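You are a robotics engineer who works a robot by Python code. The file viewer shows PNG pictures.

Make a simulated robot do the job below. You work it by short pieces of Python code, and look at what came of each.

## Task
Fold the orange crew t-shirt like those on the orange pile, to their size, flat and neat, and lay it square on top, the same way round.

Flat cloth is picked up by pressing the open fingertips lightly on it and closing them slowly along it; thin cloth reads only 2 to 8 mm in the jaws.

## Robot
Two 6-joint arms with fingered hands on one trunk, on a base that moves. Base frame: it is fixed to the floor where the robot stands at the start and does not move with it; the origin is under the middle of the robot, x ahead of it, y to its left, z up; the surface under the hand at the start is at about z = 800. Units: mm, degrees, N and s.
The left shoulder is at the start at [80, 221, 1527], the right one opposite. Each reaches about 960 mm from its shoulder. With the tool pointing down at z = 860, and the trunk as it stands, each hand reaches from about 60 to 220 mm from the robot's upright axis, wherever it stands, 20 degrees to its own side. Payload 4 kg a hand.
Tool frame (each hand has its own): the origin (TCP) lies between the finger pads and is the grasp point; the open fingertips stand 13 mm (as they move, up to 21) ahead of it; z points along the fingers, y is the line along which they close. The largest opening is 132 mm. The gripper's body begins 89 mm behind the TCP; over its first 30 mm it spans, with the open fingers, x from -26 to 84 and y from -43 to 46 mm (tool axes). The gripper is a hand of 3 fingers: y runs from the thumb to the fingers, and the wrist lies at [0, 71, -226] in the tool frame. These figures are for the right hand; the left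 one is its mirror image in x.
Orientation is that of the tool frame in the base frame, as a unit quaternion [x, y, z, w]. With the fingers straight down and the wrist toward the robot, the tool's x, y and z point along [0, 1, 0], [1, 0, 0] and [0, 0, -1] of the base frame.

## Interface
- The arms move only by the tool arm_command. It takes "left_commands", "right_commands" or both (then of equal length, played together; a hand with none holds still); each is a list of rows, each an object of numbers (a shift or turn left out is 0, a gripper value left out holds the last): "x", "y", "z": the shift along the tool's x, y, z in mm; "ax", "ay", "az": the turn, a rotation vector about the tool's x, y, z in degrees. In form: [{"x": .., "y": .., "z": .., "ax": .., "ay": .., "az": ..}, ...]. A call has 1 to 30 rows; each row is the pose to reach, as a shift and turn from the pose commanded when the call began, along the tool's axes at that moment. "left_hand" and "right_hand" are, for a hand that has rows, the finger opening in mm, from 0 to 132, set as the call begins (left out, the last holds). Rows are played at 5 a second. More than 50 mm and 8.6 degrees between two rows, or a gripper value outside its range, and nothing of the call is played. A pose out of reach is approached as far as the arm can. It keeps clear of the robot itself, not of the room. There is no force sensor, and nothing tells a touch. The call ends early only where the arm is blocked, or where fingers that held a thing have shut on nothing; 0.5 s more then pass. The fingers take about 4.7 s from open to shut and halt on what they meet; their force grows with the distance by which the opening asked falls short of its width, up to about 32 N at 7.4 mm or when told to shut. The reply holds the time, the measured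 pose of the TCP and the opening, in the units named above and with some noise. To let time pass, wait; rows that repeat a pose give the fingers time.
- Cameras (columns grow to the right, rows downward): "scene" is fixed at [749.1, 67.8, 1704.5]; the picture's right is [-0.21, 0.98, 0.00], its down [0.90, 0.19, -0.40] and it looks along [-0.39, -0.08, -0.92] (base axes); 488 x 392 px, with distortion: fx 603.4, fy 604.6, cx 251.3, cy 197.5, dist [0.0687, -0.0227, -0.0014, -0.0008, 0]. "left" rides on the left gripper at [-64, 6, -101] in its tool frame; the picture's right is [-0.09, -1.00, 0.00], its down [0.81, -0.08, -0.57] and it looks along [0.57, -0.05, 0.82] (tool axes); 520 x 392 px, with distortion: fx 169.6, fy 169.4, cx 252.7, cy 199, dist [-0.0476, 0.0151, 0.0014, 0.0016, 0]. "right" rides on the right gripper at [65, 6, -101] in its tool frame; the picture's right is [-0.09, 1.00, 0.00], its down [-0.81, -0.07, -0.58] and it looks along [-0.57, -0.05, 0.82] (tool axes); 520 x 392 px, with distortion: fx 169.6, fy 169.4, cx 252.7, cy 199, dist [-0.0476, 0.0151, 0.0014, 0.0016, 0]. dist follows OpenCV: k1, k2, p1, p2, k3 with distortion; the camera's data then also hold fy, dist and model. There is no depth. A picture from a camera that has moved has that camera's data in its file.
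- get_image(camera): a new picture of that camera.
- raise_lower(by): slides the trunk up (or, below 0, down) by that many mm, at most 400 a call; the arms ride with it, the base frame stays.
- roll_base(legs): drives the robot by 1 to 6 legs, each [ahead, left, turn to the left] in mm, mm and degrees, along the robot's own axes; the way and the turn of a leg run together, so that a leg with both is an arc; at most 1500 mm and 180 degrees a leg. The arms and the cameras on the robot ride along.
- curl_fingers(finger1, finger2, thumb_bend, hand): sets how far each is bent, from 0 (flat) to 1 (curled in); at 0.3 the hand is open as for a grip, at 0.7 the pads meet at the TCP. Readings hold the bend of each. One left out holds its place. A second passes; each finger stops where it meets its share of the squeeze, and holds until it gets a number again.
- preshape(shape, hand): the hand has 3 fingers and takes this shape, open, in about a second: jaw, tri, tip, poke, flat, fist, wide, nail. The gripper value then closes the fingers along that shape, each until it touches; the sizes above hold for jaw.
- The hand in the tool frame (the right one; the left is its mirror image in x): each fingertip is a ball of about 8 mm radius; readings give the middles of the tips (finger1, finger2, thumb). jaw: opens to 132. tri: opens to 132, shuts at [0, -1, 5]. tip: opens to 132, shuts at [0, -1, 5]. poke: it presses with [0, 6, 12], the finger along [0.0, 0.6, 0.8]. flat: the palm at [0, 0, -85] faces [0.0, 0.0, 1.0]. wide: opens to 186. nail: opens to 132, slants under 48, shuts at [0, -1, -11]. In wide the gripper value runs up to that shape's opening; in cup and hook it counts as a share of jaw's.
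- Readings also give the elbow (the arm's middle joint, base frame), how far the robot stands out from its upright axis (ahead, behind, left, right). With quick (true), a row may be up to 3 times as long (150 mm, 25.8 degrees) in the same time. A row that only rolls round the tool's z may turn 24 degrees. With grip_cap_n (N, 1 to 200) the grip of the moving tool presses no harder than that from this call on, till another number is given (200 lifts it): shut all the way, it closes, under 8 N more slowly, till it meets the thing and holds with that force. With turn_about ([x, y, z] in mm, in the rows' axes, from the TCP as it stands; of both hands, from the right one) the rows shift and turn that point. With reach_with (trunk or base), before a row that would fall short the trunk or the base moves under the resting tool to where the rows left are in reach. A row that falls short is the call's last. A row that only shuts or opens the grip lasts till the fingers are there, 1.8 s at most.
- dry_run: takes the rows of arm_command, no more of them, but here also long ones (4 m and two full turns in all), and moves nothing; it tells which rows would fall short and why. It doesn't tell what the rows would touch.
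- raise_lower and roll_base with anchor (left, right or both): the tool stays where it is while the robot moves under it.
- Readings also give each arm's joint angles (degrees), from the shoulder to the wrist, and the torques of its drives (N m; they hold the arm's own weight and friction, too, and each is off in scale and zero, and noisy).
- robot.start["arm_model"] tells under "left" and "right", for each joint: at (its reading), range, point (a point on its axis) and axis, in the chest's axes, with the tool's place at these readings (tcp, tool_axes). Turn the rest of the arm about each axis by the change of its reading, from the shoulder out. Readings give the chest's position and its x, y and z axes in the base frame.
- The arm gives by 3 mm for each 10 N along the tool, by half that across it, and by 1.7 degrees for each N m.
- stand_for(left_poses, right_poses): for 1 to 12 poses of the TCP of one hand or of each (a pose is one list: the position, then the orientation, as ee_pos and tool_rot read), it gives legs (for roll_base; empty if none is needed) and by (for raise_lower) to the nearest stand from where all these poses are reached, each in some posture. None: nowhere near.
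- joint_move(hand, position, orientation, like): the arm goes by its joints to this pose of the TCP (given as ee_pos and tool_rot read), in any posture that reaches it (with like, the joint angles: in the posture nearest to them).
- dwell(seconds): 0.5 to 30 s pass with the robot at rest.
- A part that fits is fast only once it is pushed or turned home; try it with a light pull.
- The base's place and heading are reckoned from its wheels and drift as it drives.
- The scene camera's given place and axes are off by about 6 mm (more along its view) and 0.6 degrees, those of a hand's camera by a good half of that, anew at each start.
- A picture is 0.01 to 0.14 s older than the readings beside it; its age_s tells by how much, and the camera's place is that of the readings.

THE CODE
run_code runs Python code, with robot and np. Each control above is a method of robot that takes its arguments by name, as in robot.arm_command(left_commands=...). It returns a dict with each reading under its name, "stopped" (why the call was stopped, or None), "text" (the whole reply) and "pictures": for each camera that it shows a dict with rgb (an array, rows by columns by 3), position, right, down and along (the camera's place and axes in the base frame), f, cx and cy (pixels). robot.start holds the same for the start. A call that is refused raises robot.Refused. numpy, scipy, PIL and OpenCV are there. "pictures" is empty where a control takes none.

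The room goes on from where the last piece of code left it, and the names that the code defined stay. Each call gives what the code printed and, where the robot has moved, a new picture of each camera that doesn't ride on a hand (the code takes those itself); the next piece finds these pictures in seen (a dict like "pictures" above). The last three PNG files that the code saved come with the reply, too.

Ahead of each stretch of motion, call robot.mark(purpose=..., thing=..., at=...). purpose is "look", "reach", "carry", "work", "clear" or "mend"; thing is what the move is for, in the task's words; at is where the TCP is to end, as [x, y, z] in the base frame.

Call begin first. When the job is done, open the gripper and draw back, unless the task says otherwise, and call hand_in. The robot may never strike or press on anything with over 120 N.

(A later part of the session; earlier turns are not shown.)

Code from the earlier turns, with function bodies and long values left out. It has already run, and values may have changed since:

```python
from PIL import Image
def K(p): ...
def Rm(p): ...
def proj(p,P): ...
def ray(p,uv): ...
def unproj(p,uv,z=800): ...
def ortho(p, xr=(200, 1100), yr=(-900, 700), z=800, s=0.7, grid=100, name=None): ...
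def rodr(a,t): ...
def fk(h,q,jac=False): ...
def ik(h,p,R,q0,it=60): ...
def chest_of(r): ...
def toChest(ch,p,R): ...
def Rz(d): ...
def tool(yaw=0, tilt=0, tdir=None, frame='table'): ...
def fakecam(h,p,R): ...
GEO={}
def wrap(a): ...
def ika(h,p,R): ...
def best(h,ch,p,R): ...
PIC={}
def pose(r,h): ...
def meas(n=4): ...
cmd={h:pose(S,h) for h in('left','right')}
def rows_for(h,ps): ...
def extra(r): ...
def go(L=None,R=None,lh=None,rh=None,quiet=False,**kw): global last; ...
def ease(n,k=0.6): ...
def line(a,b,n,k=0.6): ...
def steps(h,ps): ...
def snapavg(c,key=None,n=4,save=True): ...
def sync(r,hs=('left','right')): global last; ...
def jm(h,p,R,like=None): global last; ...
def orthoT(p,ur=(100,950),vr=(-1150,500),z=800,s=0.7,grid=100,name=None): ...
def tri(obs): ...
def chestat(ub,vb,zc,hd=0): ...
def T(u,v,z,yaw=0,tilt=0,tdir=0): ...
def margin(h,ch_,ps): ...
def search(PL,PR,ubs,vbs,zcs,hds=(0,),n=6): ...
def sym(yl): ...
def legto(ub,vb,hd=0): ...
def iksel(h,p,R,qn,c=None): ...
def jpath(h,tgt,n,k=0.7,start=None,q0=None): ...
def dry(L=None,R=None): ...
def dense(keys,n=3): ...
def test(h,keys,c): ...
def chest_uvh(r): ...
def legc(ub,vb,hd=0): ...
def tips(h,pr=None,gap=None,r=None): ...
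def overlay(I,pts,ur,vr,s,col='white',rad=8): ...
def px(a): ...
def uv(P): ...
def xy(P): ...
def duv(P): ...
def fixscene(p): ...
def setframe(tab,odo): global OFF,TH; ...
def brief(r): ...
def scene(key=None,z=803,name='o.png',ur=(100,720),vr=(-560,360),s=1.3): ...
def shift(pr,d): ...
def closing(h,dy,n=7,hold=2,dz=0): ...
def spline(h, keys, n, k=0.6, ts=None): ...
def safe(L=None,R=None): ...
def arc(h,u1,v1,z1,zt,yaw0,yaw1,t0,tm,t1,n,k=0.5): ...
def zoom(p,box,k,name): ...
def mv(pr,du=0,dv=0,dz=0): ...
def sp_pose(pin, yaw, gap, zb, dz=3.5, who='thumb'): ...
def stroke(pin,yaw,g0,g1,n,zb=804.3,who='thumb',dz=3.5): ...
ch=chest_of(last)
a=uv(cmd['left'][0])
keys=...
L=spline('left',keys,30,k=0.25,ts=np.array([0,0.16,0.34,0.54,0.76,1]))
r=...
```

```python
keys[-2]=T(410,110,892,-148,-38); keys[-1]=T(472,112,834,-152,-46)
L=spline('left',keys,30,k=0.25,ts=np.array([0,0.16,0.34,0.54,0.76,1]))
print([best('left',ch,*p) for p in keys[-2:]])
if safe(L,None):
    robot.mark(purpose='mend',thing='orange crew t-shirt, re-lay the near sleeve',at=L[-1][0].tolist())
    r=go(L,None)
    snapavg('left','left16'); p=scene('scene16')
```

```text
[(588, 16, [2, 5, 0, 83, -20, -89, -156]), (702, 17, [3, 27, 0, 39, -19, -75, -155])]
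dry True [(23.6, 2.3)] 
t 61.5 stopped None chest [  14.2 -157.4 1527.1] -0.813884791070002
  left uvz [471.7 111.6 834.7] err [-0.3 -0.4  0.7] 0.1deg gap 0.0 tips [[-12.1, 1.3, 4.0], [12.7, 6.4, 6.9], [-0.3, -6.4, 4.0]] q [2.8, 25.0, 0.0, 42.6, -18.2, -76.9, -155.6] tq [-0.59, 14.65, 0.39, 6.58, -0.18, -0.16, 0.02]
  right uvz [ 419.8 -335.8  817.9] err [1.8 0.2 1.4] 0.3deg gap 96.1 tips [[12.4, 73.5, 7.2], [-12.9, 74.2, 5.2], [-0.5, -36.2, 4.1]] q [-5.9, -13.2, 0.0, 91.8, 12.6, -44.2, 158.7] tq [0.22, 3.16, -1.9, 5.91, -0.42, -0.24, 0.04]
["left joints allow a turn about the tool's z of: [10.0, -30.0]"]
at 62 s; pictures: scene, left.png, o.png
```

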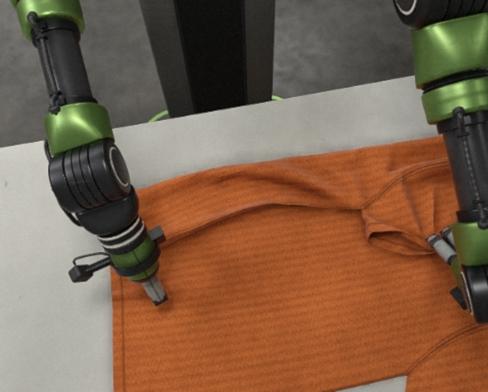

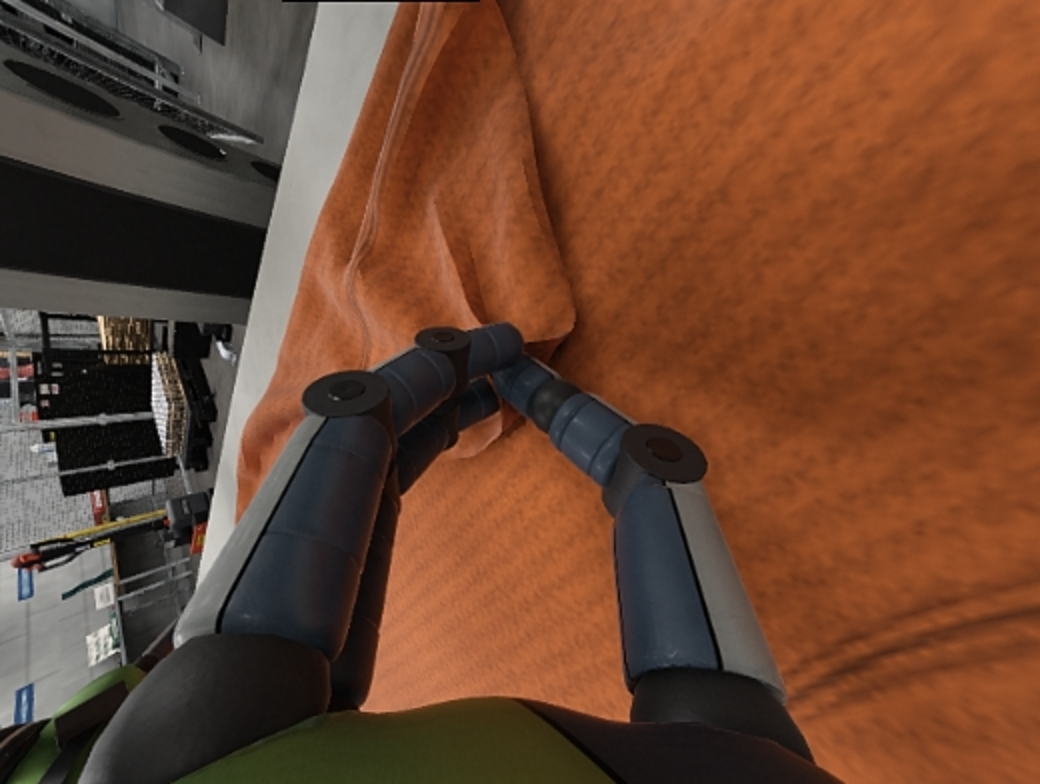

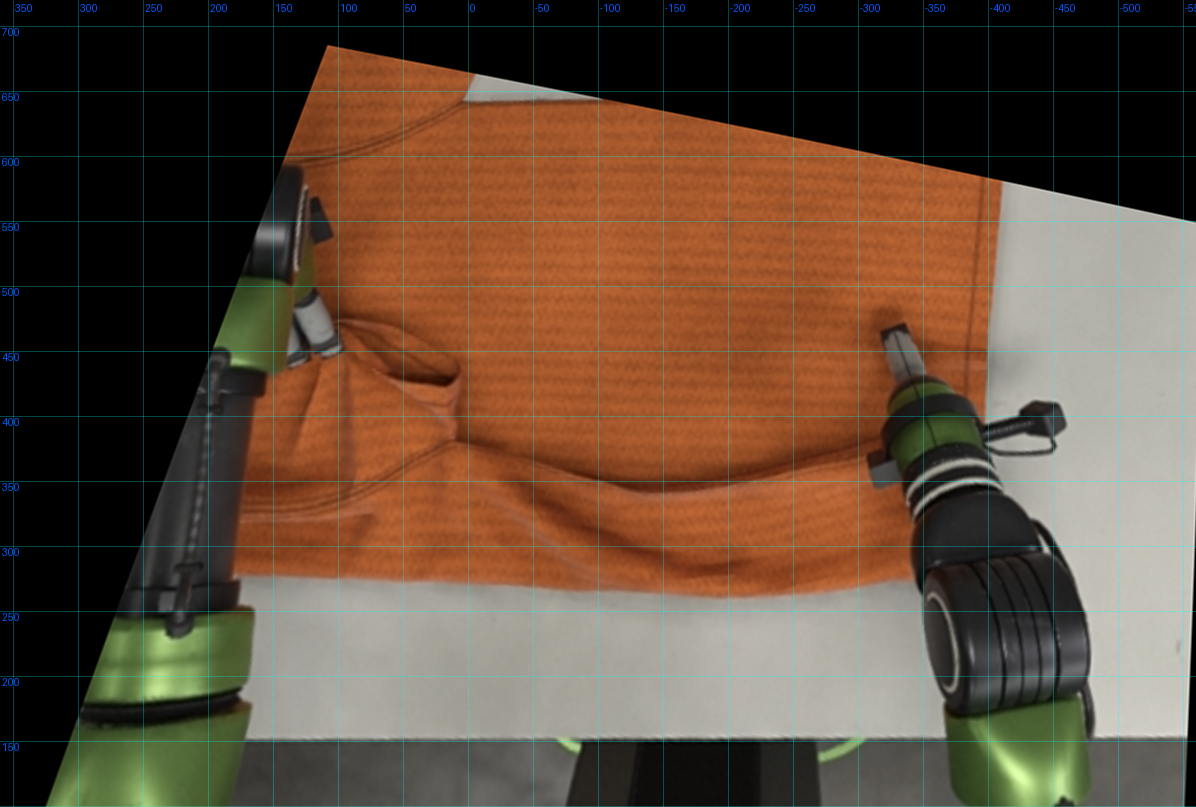

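```python
p0,R0_=cmd['right']; fc=p0+R0_@np.array([0,73.8,6.]); tc=p0+R0_@np.array([0,-36,4.]); print(uv(fc),uv(tc))
def fing_pose(uvf,zb,yaw,tilt): 
    R=tool(yaw,tilt,yaw); return xy([uvf[0],uvf[1],zb+8])-R@np.array([0,73.8,6.]),R
f=uv(fc)
k1=fing_pose(f,804.8,-160,0.2); k2=fing_pose(f+[-10,-22,0],804.8,-160,0.2)
print(uv(k1[0]+k1[1]@np.array([0,-36,4.])))
R_=line(cmd['right'],k1,2,0)+line(k1,k2,7,0.5)
if safe(None,R_):
    robot.mark(purpose='mend',thing='orange crew t-shirt, straighten the near flap',at=R_[-1][0].tolist())
    r=go(None,R_)
    snapavg('right','right17'); p=scene('scene17')
```

```text
[ 348.4 -361.3  816.1] [ 451.5 -323.8  809.8]
[ 451.6 -323.8  814.4]
dry True [(4.3, 2.1)] 
t 63.9 stopped None chest [  14.3 -157.6 1527.1] -0.819134109639974
  left uvz [471.6 111.4 834.5] err [-0.4 -0.6  0.5] 0.2deg gap 0.0 tips [[-12.1, 1.3, 4.0], [12.7, 6.4, 6.9], [-0.3, -6.4, 4.0]] q [2.8, 24.8, 0.0, 42.8, -18.2, -76.9, -155.6] tq [-0.23, 15.26, 0.46, 5.71, -0.25, -0.2, 0.08]
  right uvz [ 408.7 -358.1  818.4] err [ 0.9 -0.  -0.1] 0.3deg gap 97.7 tips [[12.4, 73.5, 7.2], [-12.9, 74.2, 5.2], [-0.3, -37.7, 4.8]] q [-0.5, -16.8, 0.0, 94.1, 19.5, -41.1, 149.0] tq [0.72, 3.1, -1.87, 7.98, -0.3, -0.1, 0.01]
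["right joints allow a turn about the tool's z of: [10.0, -140.0]"]
at 64 s; pictures: scene, right.png, o.png
```

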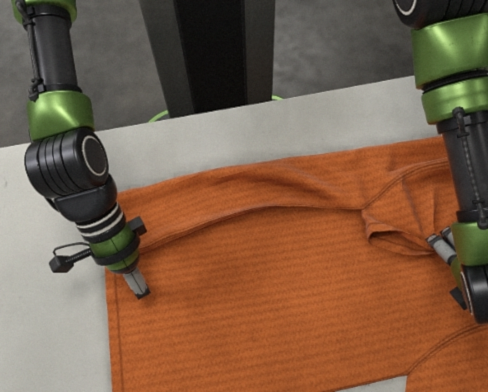

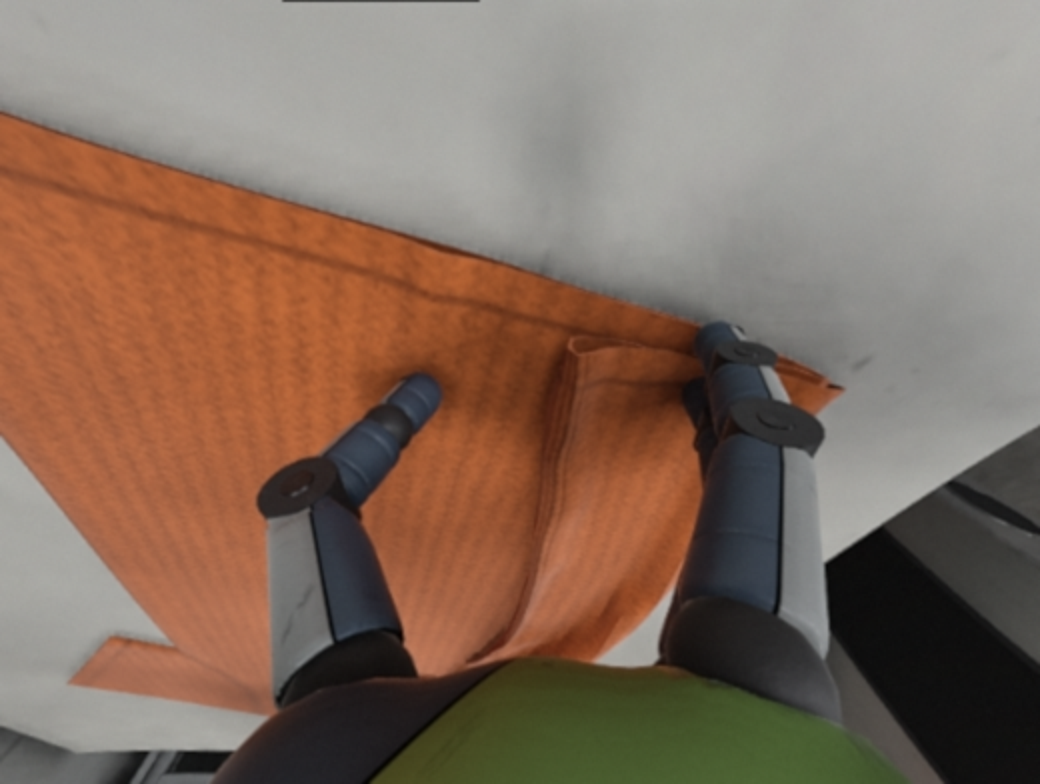

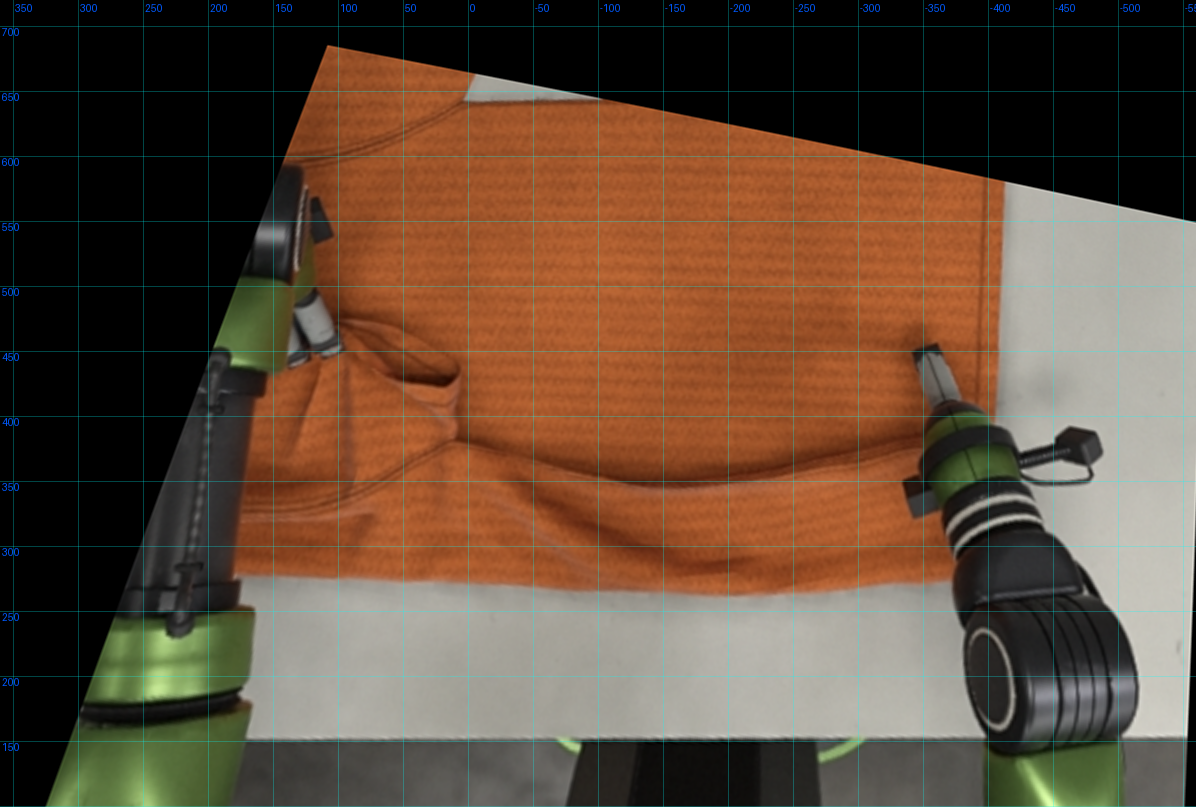

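```python
robot.mark(purpose='clear',thing='orange crew t-shirt, near sleeve',at=xy([520,112,930]).tolist())
r=robot.curl_fingers(finger1=0.5,finger2=0.5,hand='left'); last=r
L=spline('left',[T(492,112,846,-152,-38),T(530,112,925,-155,-8)],14,ts=np.array([0,0.3,1]))
a=uv(cmd['right'][0])
R_=spline('right',[T(a[0],a[1]+4,845,-156,0),T(330,-200,880,-110,0)],14,ts=np.array([0,0.3,1]))
print(margin('left',ch,L),margin('right',ch,R_))
if safe(L,R_):
    r=go(L,R_)
    snapavg('left','left18'); snapavg('right','right18'); p=scene('scene18')
```

```text
11.33266356850254 24.00313427434972
dry True [(11.5, 4.0), (26.2, 6.1)] 
t 69.2 stopped None chest [  13.6 -157.5 1527.1] -0.819134109639974
  left uvz [529.1 111.8 925.6] err [-0.9 -0.2  0.6] 0.2deg gap 23.2 tips [[-12.3, 40.7, 5.1], [11.3, 41.5, 6.1], [0.6, 4.7, -1.0]] q [3.6, 2.9, 0.0, 94.2, -15.7, -67.7, -156.6] tq [-0.58, 9.75, 0.15, 8.33, -0.24, 0.31, 0.08]
  right uvz [ 331.  -200.5  879.8] err [ 1.  -0.5 -0.2] 0.1deg gap 97.7 tips [[12.4, 73.5, 7.2], [-12.9, 74.2, 5.2], [-0.3, -37.7, 4.8]] q [-28.3, -20.4, 0.0, 107.3, 30.4, -59.0, 127.9] tq [0.71, 2.01, -2.02, 8.17, -0.1, -0.2, 0.03]
["left joints allow a turn about the tool's z of: [10.0, -90.0]", "right joints allow a turn about the tool's z of: [20.0, -90.0]"]
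at 69 s; pictures: scene, left.png, right.png, o.png
```

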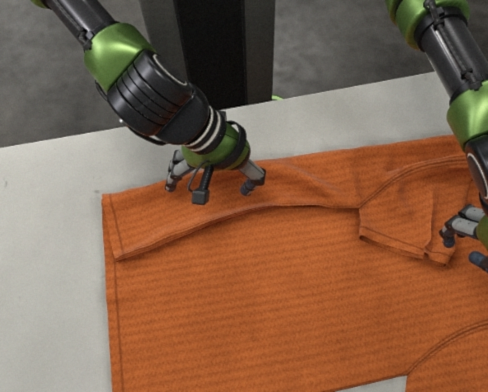

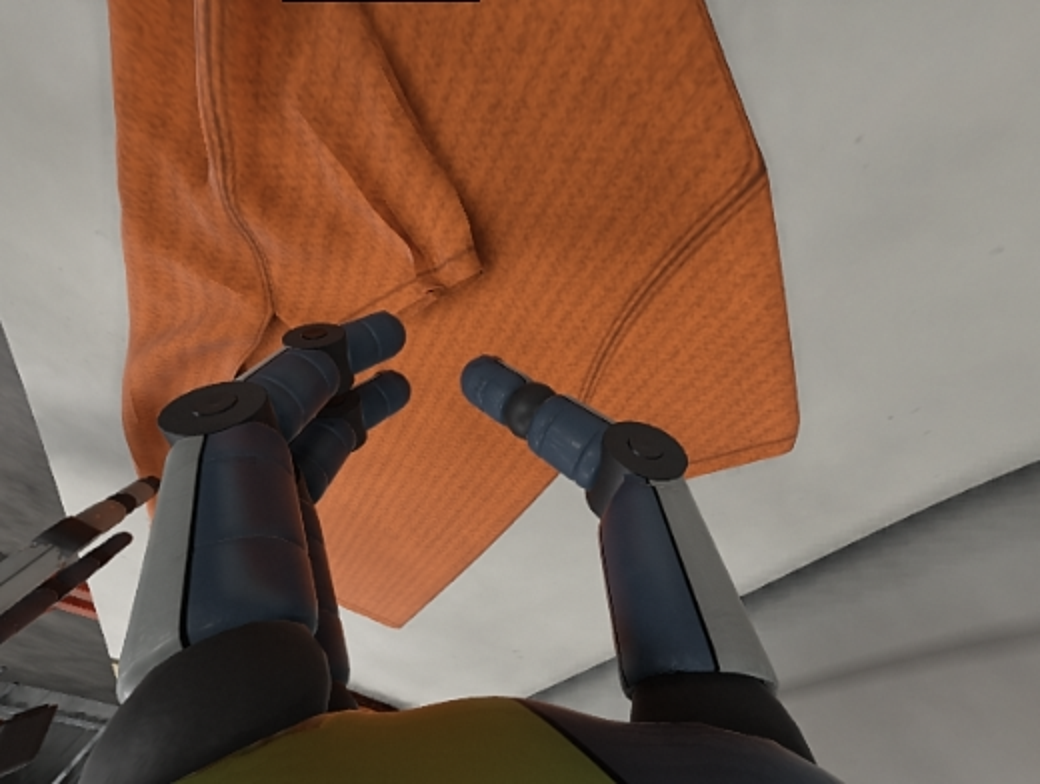

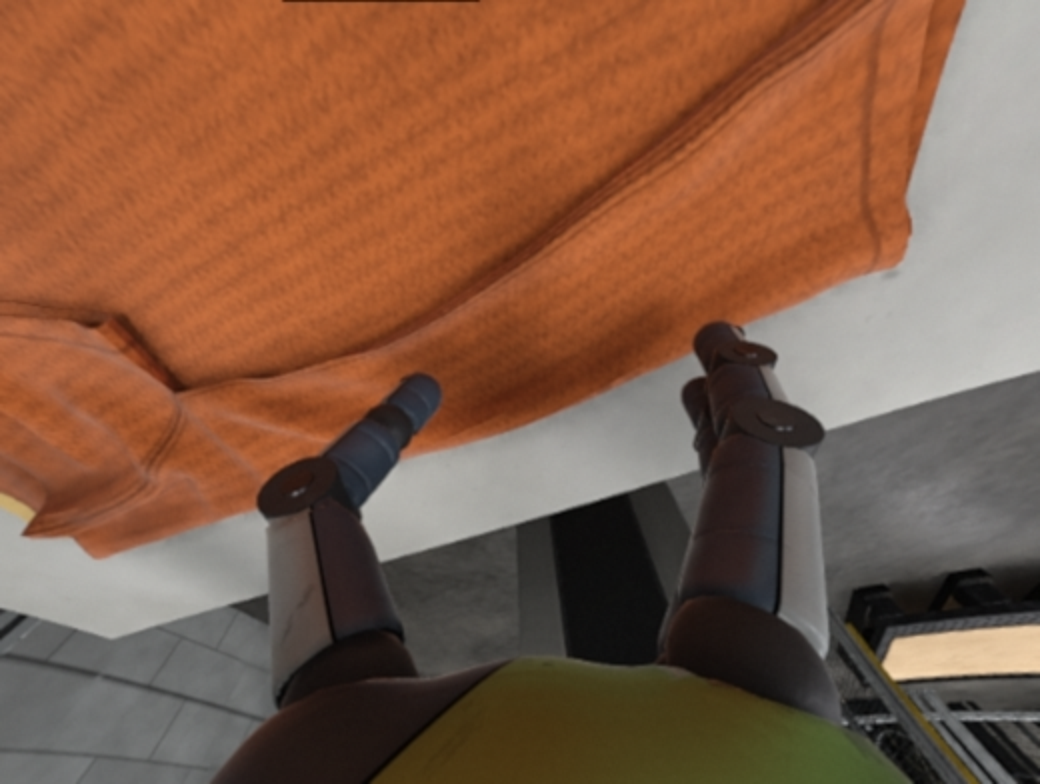

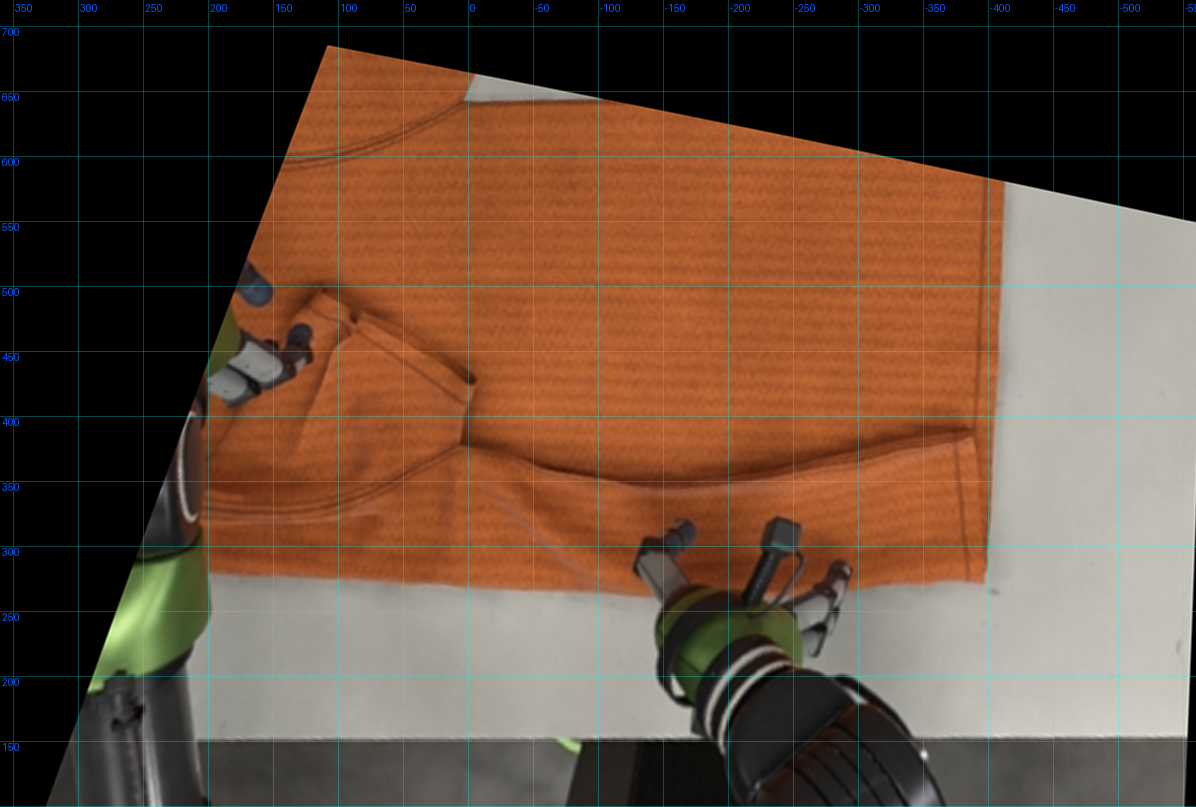

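```python
orthoT(PIC['left18'],ur=(200,820),vr=(-450,330),z=804,s=1.5,grid=50,name='o1.png')
orthoT(PIC['right18'],ur=(200,520),vr=(-450,150),z=804,s=1.9,grid=50,name='o2.png')
print(uv(PIC['right18']['position']),uv(PIC['left18']['position']))
print(uv(unproj(PIC['left18'],px([[400,628],[793,450],[799,425],[765,172]]),803.5)))
print(uv(unproj(PIC['left15'],px([[497,668],[975,572],[965,330],[890,140],[899,95]]),803.5)))
```

```text
[ 388.5 -227.3  980.3] [ 510.5  168.4 1030.2]
[[ 630.6 -396.6  803.5]
 [ 768.9  125.8  803.5]
 [ 752.1  143.3  803.5]
 [ 600.   237.4  803.5]]
[[ 624.2 -392.1  803.5]
 [ 769.4  126.8  803.5]
 [ 599.8  238.8  803.5]
 [ 483.   284.7  803.5]
 [ 469.2  298.6  803.5]]
at 69 s; pictures: o1.png, o2.png
```

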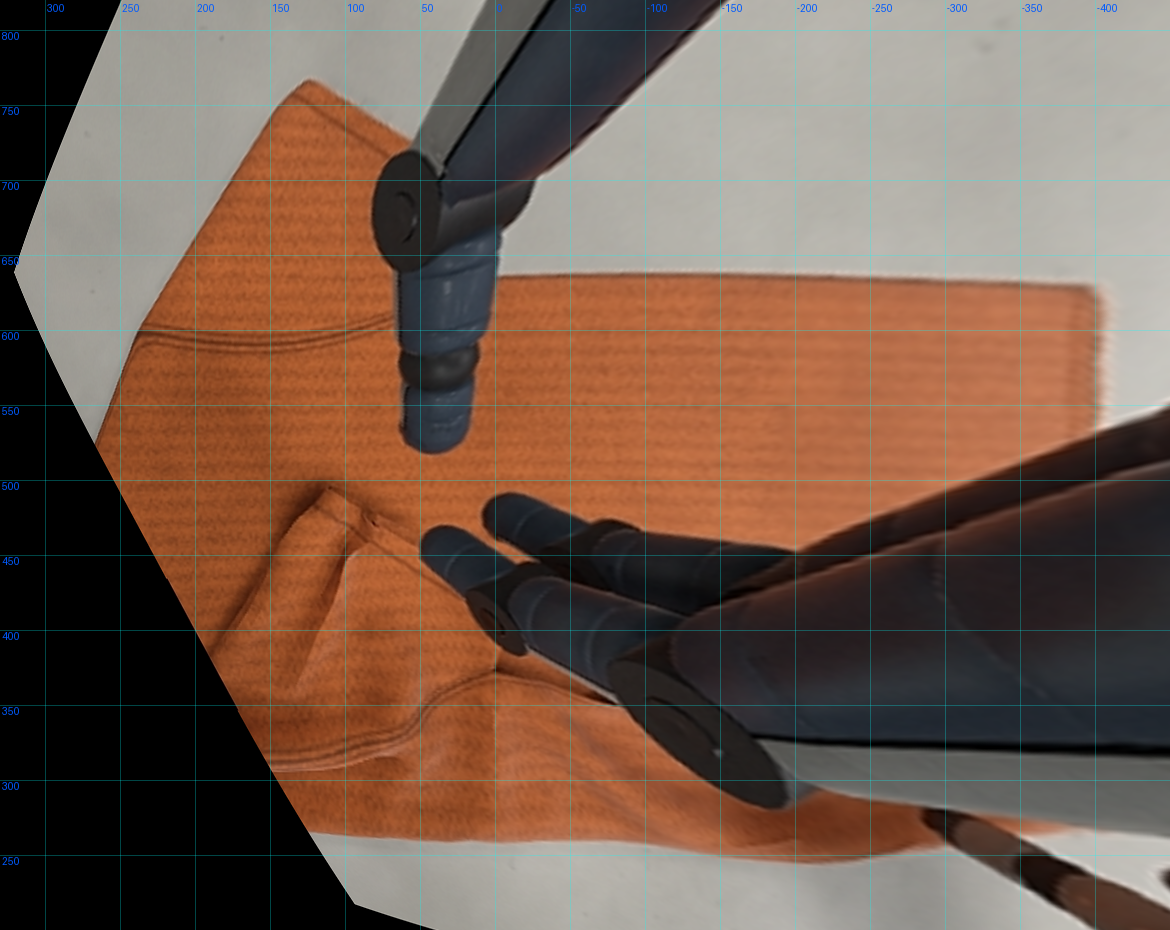

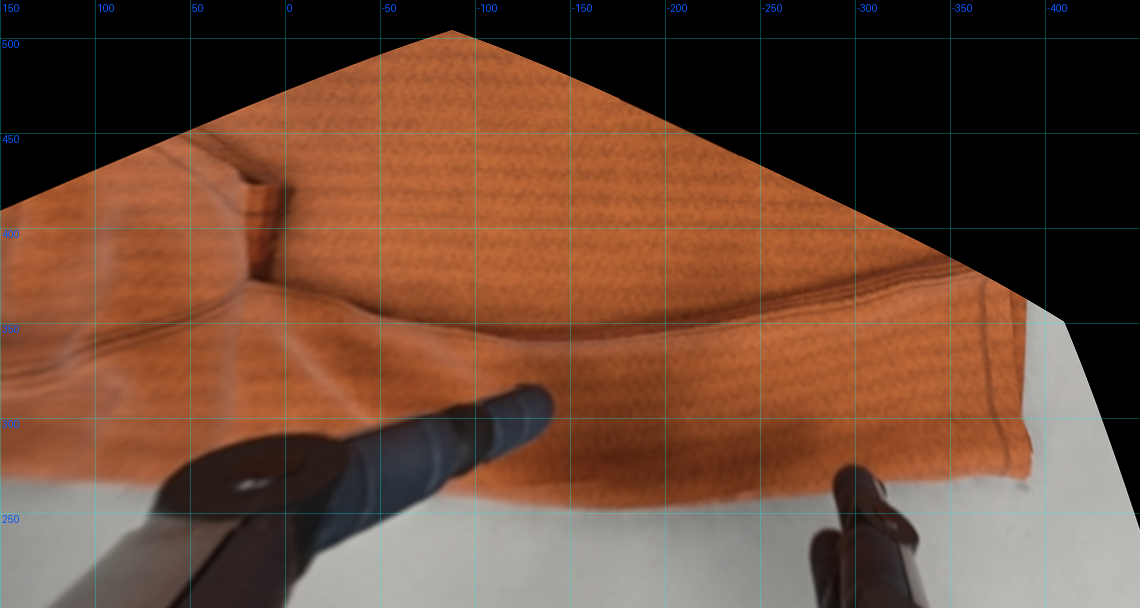

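```python
for yl,yr in((-160,-160),(-155,-155)):
  QL=[T(746,119,865,yl),T(746,119,815,yl),T(728,113,815,yl),T(660,113,915,yl,12),T(560,113,950,yl,25),T(450,113,905,yl,40),T(375,113,836,yl,48)]
  QR=[T(628,-393,865,yr),T(628,-393,815,yr),T(610,-398,815,yr),T(590,-398,850,yr,12),T(560,-398,865,yr,25),T(525,-398,855,yr,40),T(497,-398,834,yr,48)]
  c0=chest_uvh(last)
  for zc in (1260,1300,1340,1380):
    c=chestat(c0[0][0]-2,c0[0][1],zc,c0[1]); print(yl,zc,round(margin('left',c,dense(QL))),round(margin('right',c,dense(QR))),test('left',QL,c),test('right',QR,c))
c=chestat(c0[0][0]-2,c0[0][1],1340,c0[1])
print([best('left',c,*p) for p in QL]); print([best('right',c,*p) for p in QR])
for h,Q in(('left',QL),('right',QR)): print([uv(p+R@GEO[h]['w']).round().tolist() for p,R in Q])
```

```text
-160 1260 -3 12 left hand would fall short: row 27, 28, 29, 30 (row 27: joint 3 at its end (1 is at the shoulder); short by 25 ok
-160 1300 -3 14 left hand would fall short: row 29, 30 (row 29: the arm would meet the robot's body; short by 24.0 mm and 2.0  ok
-160 1340 9 15 left hand would fall short: row 29, 30 (row 29: the arm would meet the robot's body; short by 23.0 mm and 2.0  ok
-160 1380 11 17 left hand would fall short: row 28, 29, 30 (row 28: the arm would meet the robot's body; short by 6.0 mm and 0 ok
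-155 1260 0 17 left hand would fall short: row 27, 30 (row 27: joint 3 at its end (1 is at the shoulder); short by 26.0 mm an ok
-155 1300 6 18 left hand would fall short: row 30 (row 30: the arm would meet the robot's body; short by 28.0 mm and 2.0 degr ok
-155 1340 12 21 left hand would fall short: row 30 (row 30: the arm can't take that pose from this posture; short by 31.0 mm a ok
-155 1380 12 23 left hand would fall short: row 29, 30 (row 29: the arm can't take that pose from this posture; short by 17.0  ok
[(642, 16, [3, 35, 0, 66, -16, -64, -156]), (663, 19, [3, 35, 0, 58, -17, -57, -153]), (647, 19, [3, 32, 0, 64, -17, -59, -153]), (509, 15, [3, 16, 0, 102, -15, -69, -157]), (382, 16, [5, -4, 0, 128, -14, -62, -156]), (347, 12, [8, -34, 0, 135, -21, -25, -143]), (408, 12, [17, -47, 0, 123, -2, 9, -160])]
[(542, 21, [4, 18, 0, 95, 19, -77, 151]), (567, 23, [4, 16, 0, 88, 20, -69, 149]), (552, 24, [5, 13, 0, 92, 21, -71, 148]), (489, 27, [6, 4, 0, 107, 23, -65, 145]), (442, 30, [8, -7, 0, 117, 30, -52, 137]), (434, 29, [10, -20, 0, 118, 54, -34, 109]), (453, 33, [13, -27, 0, 114, 85, -29, 75])]
[[682.0, 89.0, 1091.0], [682.0, 89.0, 1041.0], [664.0, 83.0, 1041.0], [550.0, 83.0, 1122.0], [407.0, 83.0, 1127.0], [256.0, 83.0, 1037.0], [164.0, 83.0, 939.0]]
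[[564.0, -423.0, 1091.0], [564.0, -423.0, 1041.0], [546.0, -428.0, 1041.0], [480.0, -428.0, 1057.0], [407.0, -428.0, 1042.0], [331.0, -428.0, 987.0], [287.0, -428.0, 937.0]]
at 69 s; pictures: scene
```

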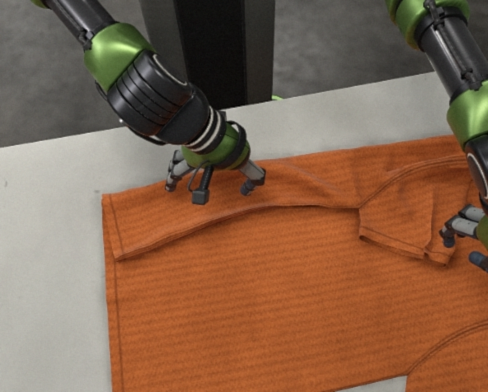

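```python
for y1,td,tl_ in((-145,0,45),(-140,0,46),(-145,8,46),(-135,5,48)):
  QL=[T(746,119,865,-158),T(746,119,815,-158),T(728,113,815,-158),T(660,113,915,-155,12),T(560,113,950,-150,22),T(450,113,905,y1-3,36,td),T(372,113,836,y1,tl_,td)]
  for zc in (1340,1380):
    c=chestat(c0[0][0]-2,c0[0][1],zc,c0[1]); print(y1,td,zc,round(margin('left',c,dense(QL))),test('left',QL,c),[best('left',c,*p)[2] for p in QL[-2:]])
```

```text
-145 0 1340 11 ok [[5, -31, 0, 136, -28, -36, -133], [8, -47, 0, 126, -95, -14, -58]]
-145 0 1380 15 ok [[5, -32, 0, 130, -33, -30, -127], [8, -45, 0, 118, -114, -16, -38]]
-140 0 1340 11 ok [[4, -31, 0, 136, -33, -40, -125], [5, -47, 0, 126, -91, -20, -57]]
-140 0 1380 15 ok [[4, -32, 0, 130, -38, -34, -118], [5, -45, 0, 118, -105, -21, -42]]
-145 8 1340 11 ok [[0, -31, 0, 136, -40, -39, -125], [-6, -47, 0, 125, -97, -32, -59]]
-145 8 1380 15 ok [[0, -32, 0, 129, -46, -34, -117], [-6, -44, 0, 117, -105, -33, -49]]
-135 5 1340 11 ok [[-1, -30, 0, 136, -43, -46, -114], [-7, -46, 0, 124, -92, -37, -52]]
-135 5 1380 15 ok [[-1, -31, 0, 130, -49, -41, -107], [-7, -44, 0, 117, -99, -38, -43]]
at 69 s; pictures: scene
```

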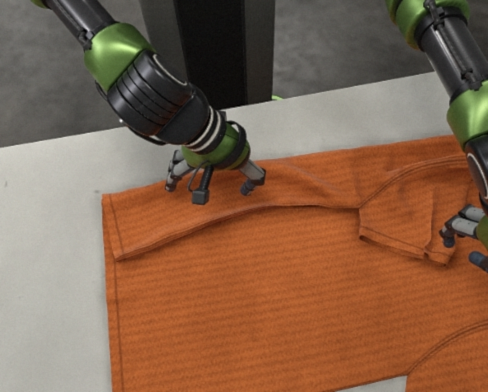

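```python
ch=chest_of(last)
keys=[T(318,-140,848,-95),T(322,-135,821.5,-92),T(346,-135,821.5,-92),T(385,-150,870,-100)]
R_=spline('right',keys,18,k=0.2,ts=np.array([0,0.3,0.52,0.76,1]))
if safe(None,R_):
    robot.mark(purpose='mend',thing='orange crew t-shirt, pat the near flap flat',at=R_[-1][0].tolist())
    r=go(None,R_)
    tl=T(746,119,1020,-158); tr=T(628,-393,1020,-158)
    L=line(cmd['left'],tl,14); R_=line(cmd['right'],tr,14)
    if safe(L,R_):
        robot.mark(purpose='reach',thing='orange crew t-shirt, far sleeve and hem corner',at=xy([628,-393,865]).tolist())
        r=go(L,R_,lh=22,rh=22)
        snapavg('left','left19',save=False); snapavg('right','right19',save=False); scene('scene19')
        r=robot.raise_lower(by=-152); sync(r); brief(r); extra(r); ch=chest_of(r)
        snapavg('left','left20'); snapavg('right','right20')
```

```text
dry True [(16.9, 2.8)] 
t 73.5 stopped None chest [  14.  -157.1 1527.1] -0.819134109639974
  left uvz [529.1 111.9 925.6] err [-0.9 -0.1  0.6] 0.2deg gap 23.2 tips [[-12.3, 40.7, 5.1], [11.3, 41.5, 6.1], [0.6, 4.7, -1.0]] q [3.6, 2.8, 0.0, 94.2, -15.7, -67.7, -156.6] tq [0.02, 9.56, 0.14, 7.94, -0.2, 0.36, 0.11]
  right uvz [ 385.6 -150.   869.7] err [ 0.6 -0.  -0.3] 0.3deg gap 97.7 tips [[12.4, 73.5, 7.2], [-12.9, 74.2, 5.2], [-0.3, -37.7, 4.8]] q [-30.4, -7.9, 0.0, 95.2, 33.4, -63.6, 120.6] tq [0.69, 6.26, -1.87, 8.13, -0.09, -0.11, 0.03]
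["right joints allow a turn about the tool's z of: [30.0, -90.0]"]
dry True [(21.8, 0.8), (34.7, 5.4)] 
t 76.8 stopped None chest [  16.2 -157.8 1527.1] -0.819134109639974
  left uvz [ 745.4  118.1 1020.9] err [-0.6 -0.9  0.9] 0.3deg gap 22.4 tips [[-12.3, 18.6, 4.4], [11.9, 19.5, 5.0], [-0.2, -20.7, 4.4]] q [3.8, 33.4, 0.0, 65.1, -13.7, -60.8, -158.1] tq [0.05, 18.58, 0.19, 8.34, -0.06, 0.67, 0.03]
  right uvz [ 629.  -392.9 1020.1] err [1.  0.1 0.1] 0.2deg gap 22.4 tips [[11.8, 19.7, 4.4], [-11.5, 20.0, 5.1], [0.3, -19.8, 4.9]] q [4.0, 15.4, 0.0, 93.0, 17.7, -72.1, 153.2] tq [-0.35, 13.93, -1.87, 8.29, -0.37, 0.08, 0.06]
["left joints allow a turn about the tool's z of: [10.0, -80.0]", "right joints allow a turn about the tool's z of: [10.0, -80.0]"]
t 79.1 stopped None chest [  16.2 -157.6 1374.5] -0.819134109639974
  left uvz [745.  118.7 869.5] err [0. 0. 0.] 0.0deg gap 22.4 tips [[-12.3, 18.6, 4.4], [11.9, 19.5, 5.0], [-0.2, -20.7, 4.4]] q [3.9, 33.4, 0.0, 65.5, -13.6, -61.0, -158.2] tq [-0.1, 18.97, 0.08, 7.65, -0.15, 0.62, 0.12]
  right uvz [ 629.2 -393.   868.2] err [0. 0. 0.] 0.0deg gap 22.4 tips [[11.8, 19.7, 4.4], [-11.5, 20.0, 5.1], [0.3, -19.8, 4.9]] q [4.0, 15.4, 0.0, 93.1, 17.7, -72.1, 153.2] tq [-0.15, 14.74, -1.9, 8.27, -0.36, 0.03, 0.1]
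at 79 s; pictures: scene, o.png, left.png, right.png
```

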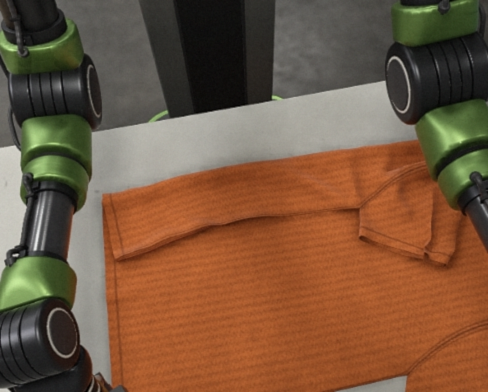

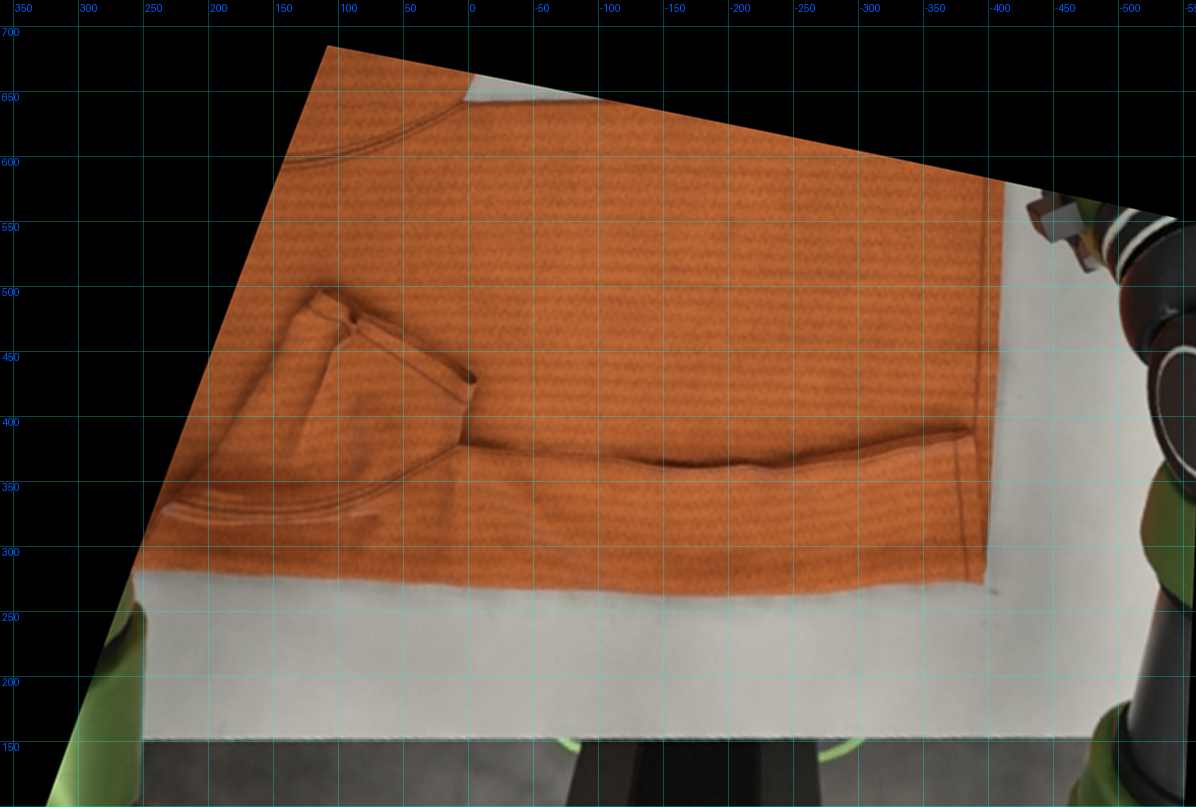

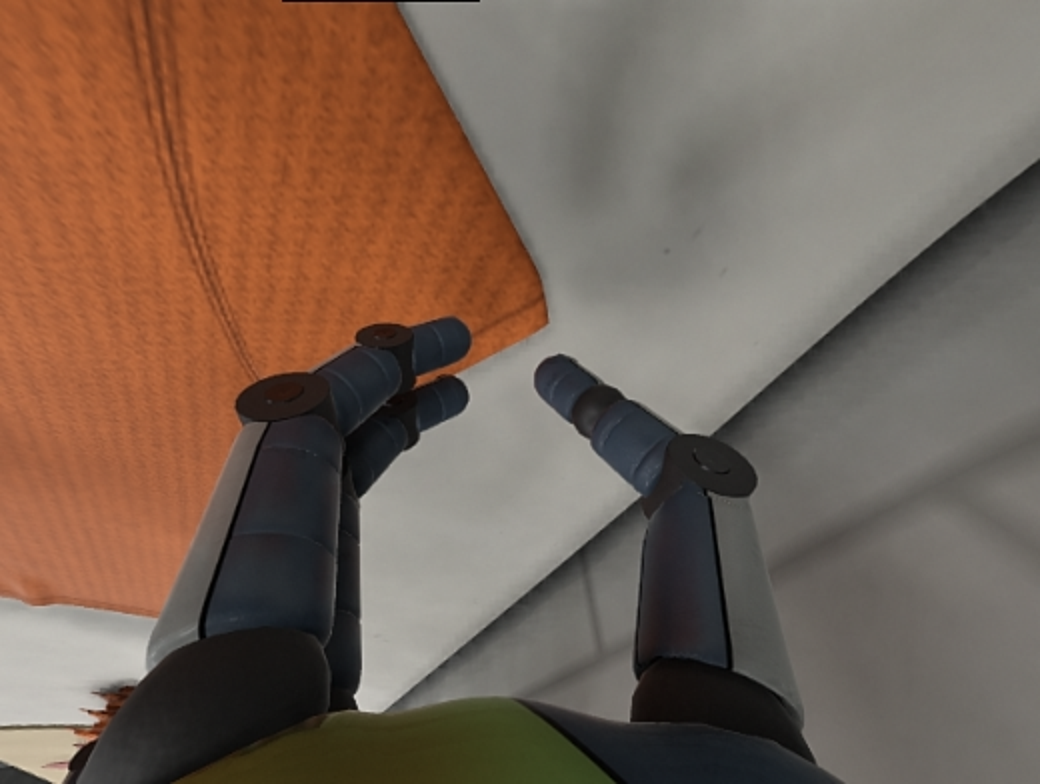

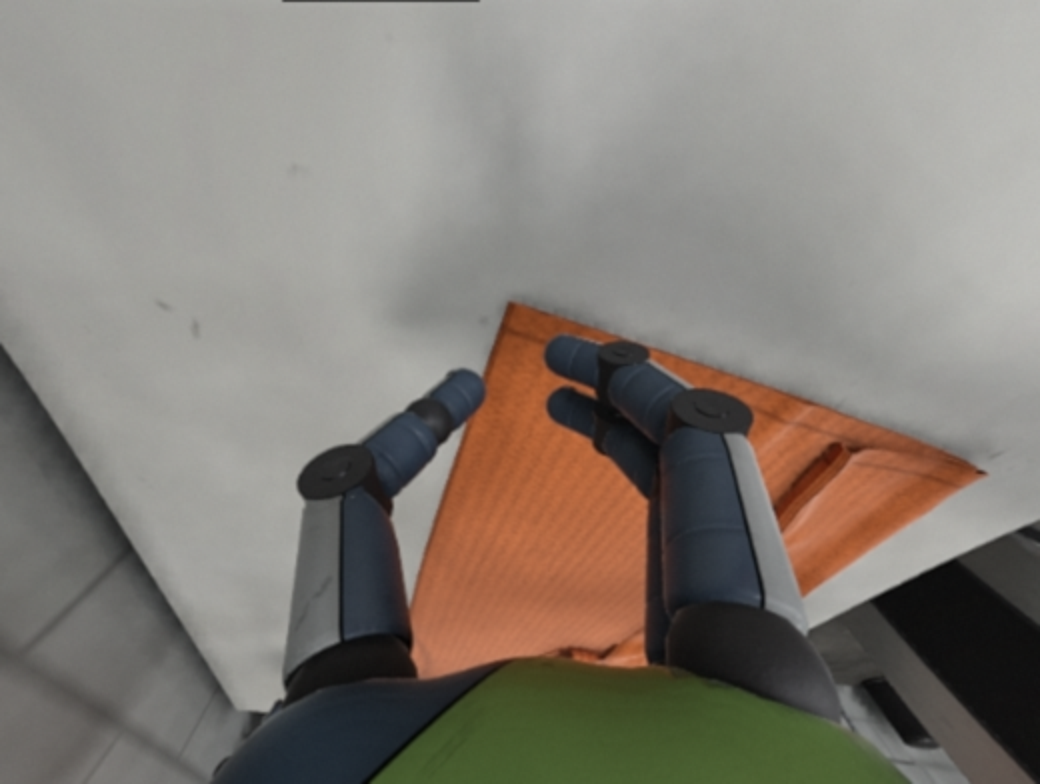

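```python
def tipsat(pr,gap): 
    p,R=pr; return np.array([uv(p+R@np.array(x)) for x in([12,gap/2+8.5,5],[-12,gap/2+8.5,5],[0,-gap/2-9,4])])
print(uv(unproj(PIC['left20'],px([[549,322],[541,275],[470,365]]),803.5)),uv(unproj(PIC['right20'],px([[512,302],[440,510],[800,397]]),803.5)))
gl=T(747,117,814,-160); gr=T(612,-398,814,-160)
a=overlay(orthoT(PIC['left20'],ur=(650,820),vr=(20,220),z=803.5,s=3,grid=50),tipsat(gl,22),(650,820),(20,220),3)
b=overlay(orthoT(PIC['right20'],ur=(530,700),vr=(-470,-270),z=803.5,s=3,grid=50),tipsat(gr,22),(530,700),(-470,-270),3)
Image.fromarray(np.hstack([np.array(a),np.array(b)])).save('o.png')
a=orthoT(PIC['left19'],ur=(220,820),vr=(-450,330),z=803.5,s=1.3,grid=50,name='o1.png'); b=orthoT(PIC['right19'],ur=(220,820),vr=(-480,300),z=803.5,s=1.3,grid=50,name='o2.png')
```

```text
[[767.2 126.2 803.5]
 [751.1 145.  803.5]
 [741.2  83.6 803.5]] [[ 627.9 -400.   803.5]
 [ 632.5 -226.1  803.5]
 [ 444.  -395.8  803.5]]
at 79 s; pictures: o.png, o1.png, o2.png
```

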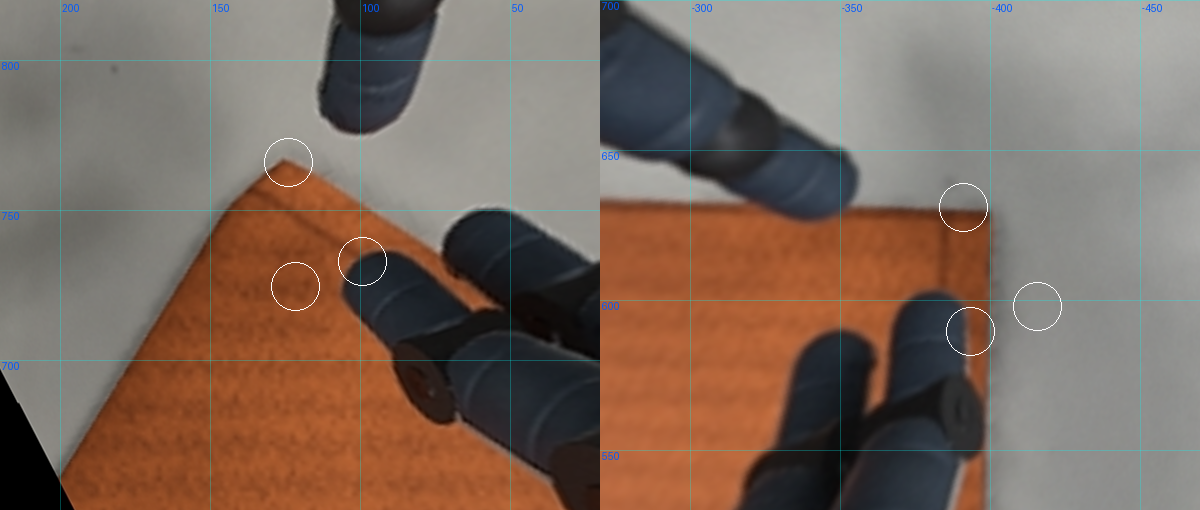

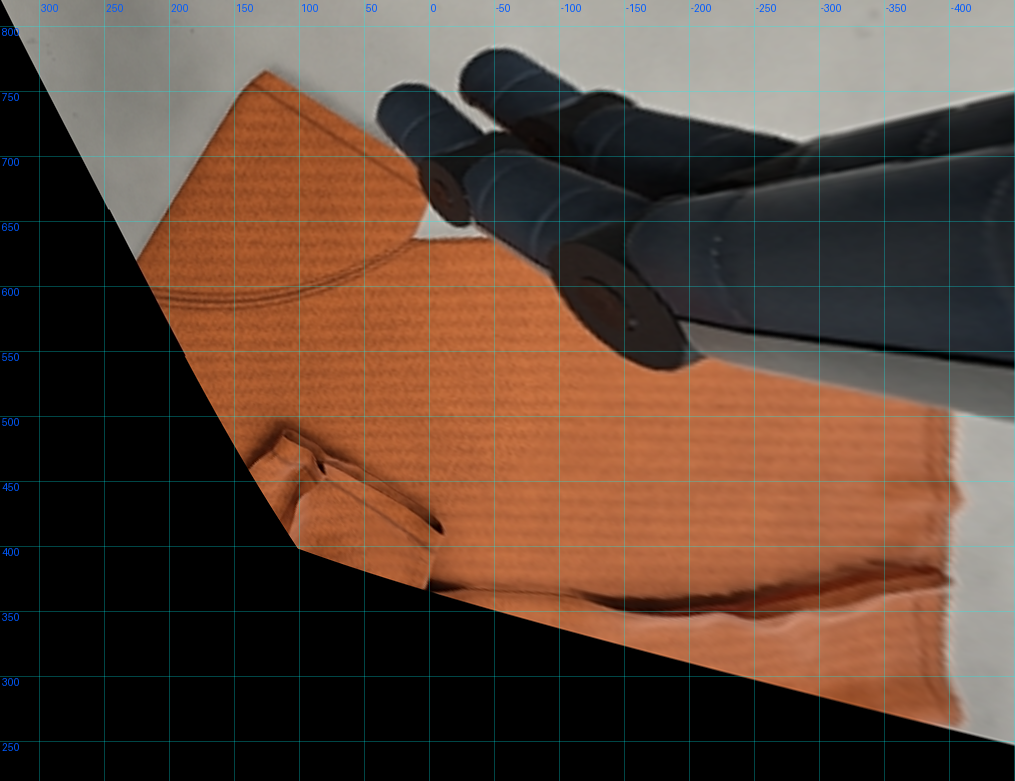

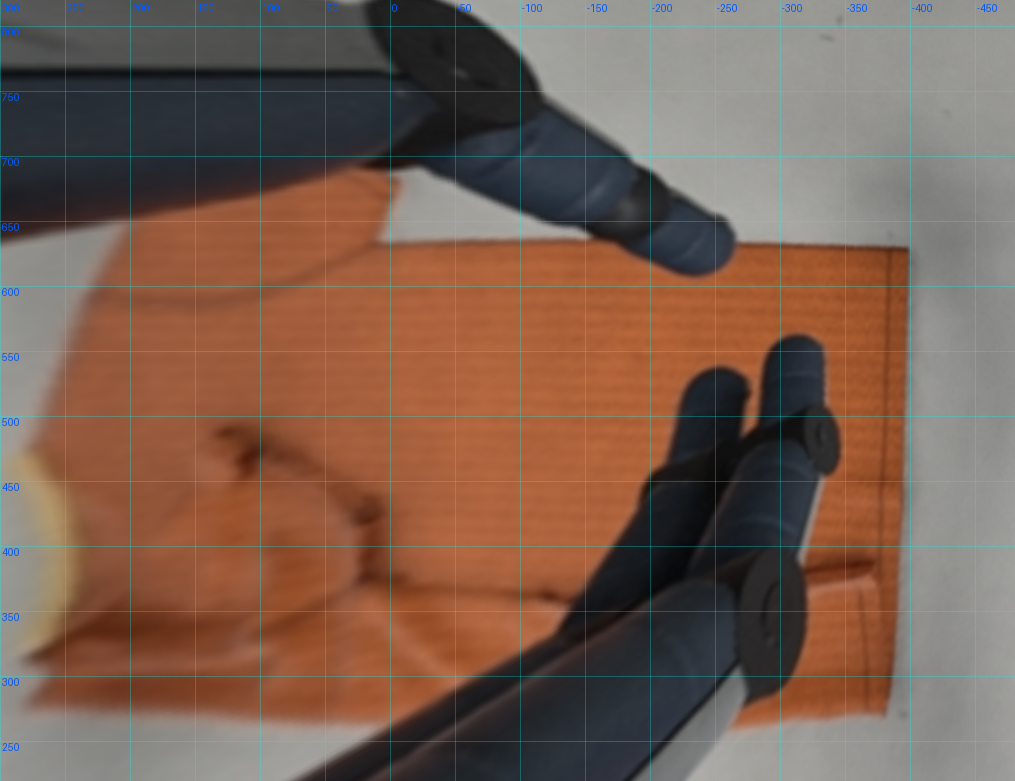

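```python
gl=T(743,119,814,-163,-1.5); gr=T(607.5,-380,814,-165,-1.5)
L=line(cmd['left'],gl,8,0.9); R_=line(cmd['right'],gr,8,0.9)
if safe(L,R_):
    robot.mark(purpose='reach',thing='orange crew t-shirt, far sleeve and hem corner',at=gr[0].tolist())
    r=go(L,R_)
    snapavg('left','left21'); snapavg('right','right21')
```

```text
dry True [(9.9, 0.9), (10.6, 1.3)] 
t 81.2 stopped None chest [  14.3 -157.6 1374.9] -0.813884791070002
  left uvz [744.1 119.3 815.9] err [1.1 0.3 1.9] 0.3deg gap 22.4 tips [[-12.3, 18.6, 4.4], [11.9, 19.5, 5.0], [-0.2, -20.7, 4.4]] q [4.3, 34.6, 0.0, 54.5, -11.3, -51.5, -162.8] tq [-1.42, 17.03, 0.06, 5.91, -0.02, 0.38, 0.14]
  right uvz [ 607.4 -379.6  816.2] err [-0.1  0.4  2.2] 0.2deg gap 22.4 tips [[11.8, 19.7, 4.4], [-11.5, 20.0, 5.1], [0.3, -19.8, 4.9]] q [1.5, 11.4, 0.0, 89.8, 12.1, -64.3, 161.3] tq [-0.2, 10.06, -1.95, 6.16, -0.41, -0.47, 0.18]
["left joints allow a turn about the tool's z of: [0.0, -60.0]", "right joints allow a turn about the tool's z of: [0.0, -100.0]"]
at 81 s; pictures: scene, left.png, right.png
```

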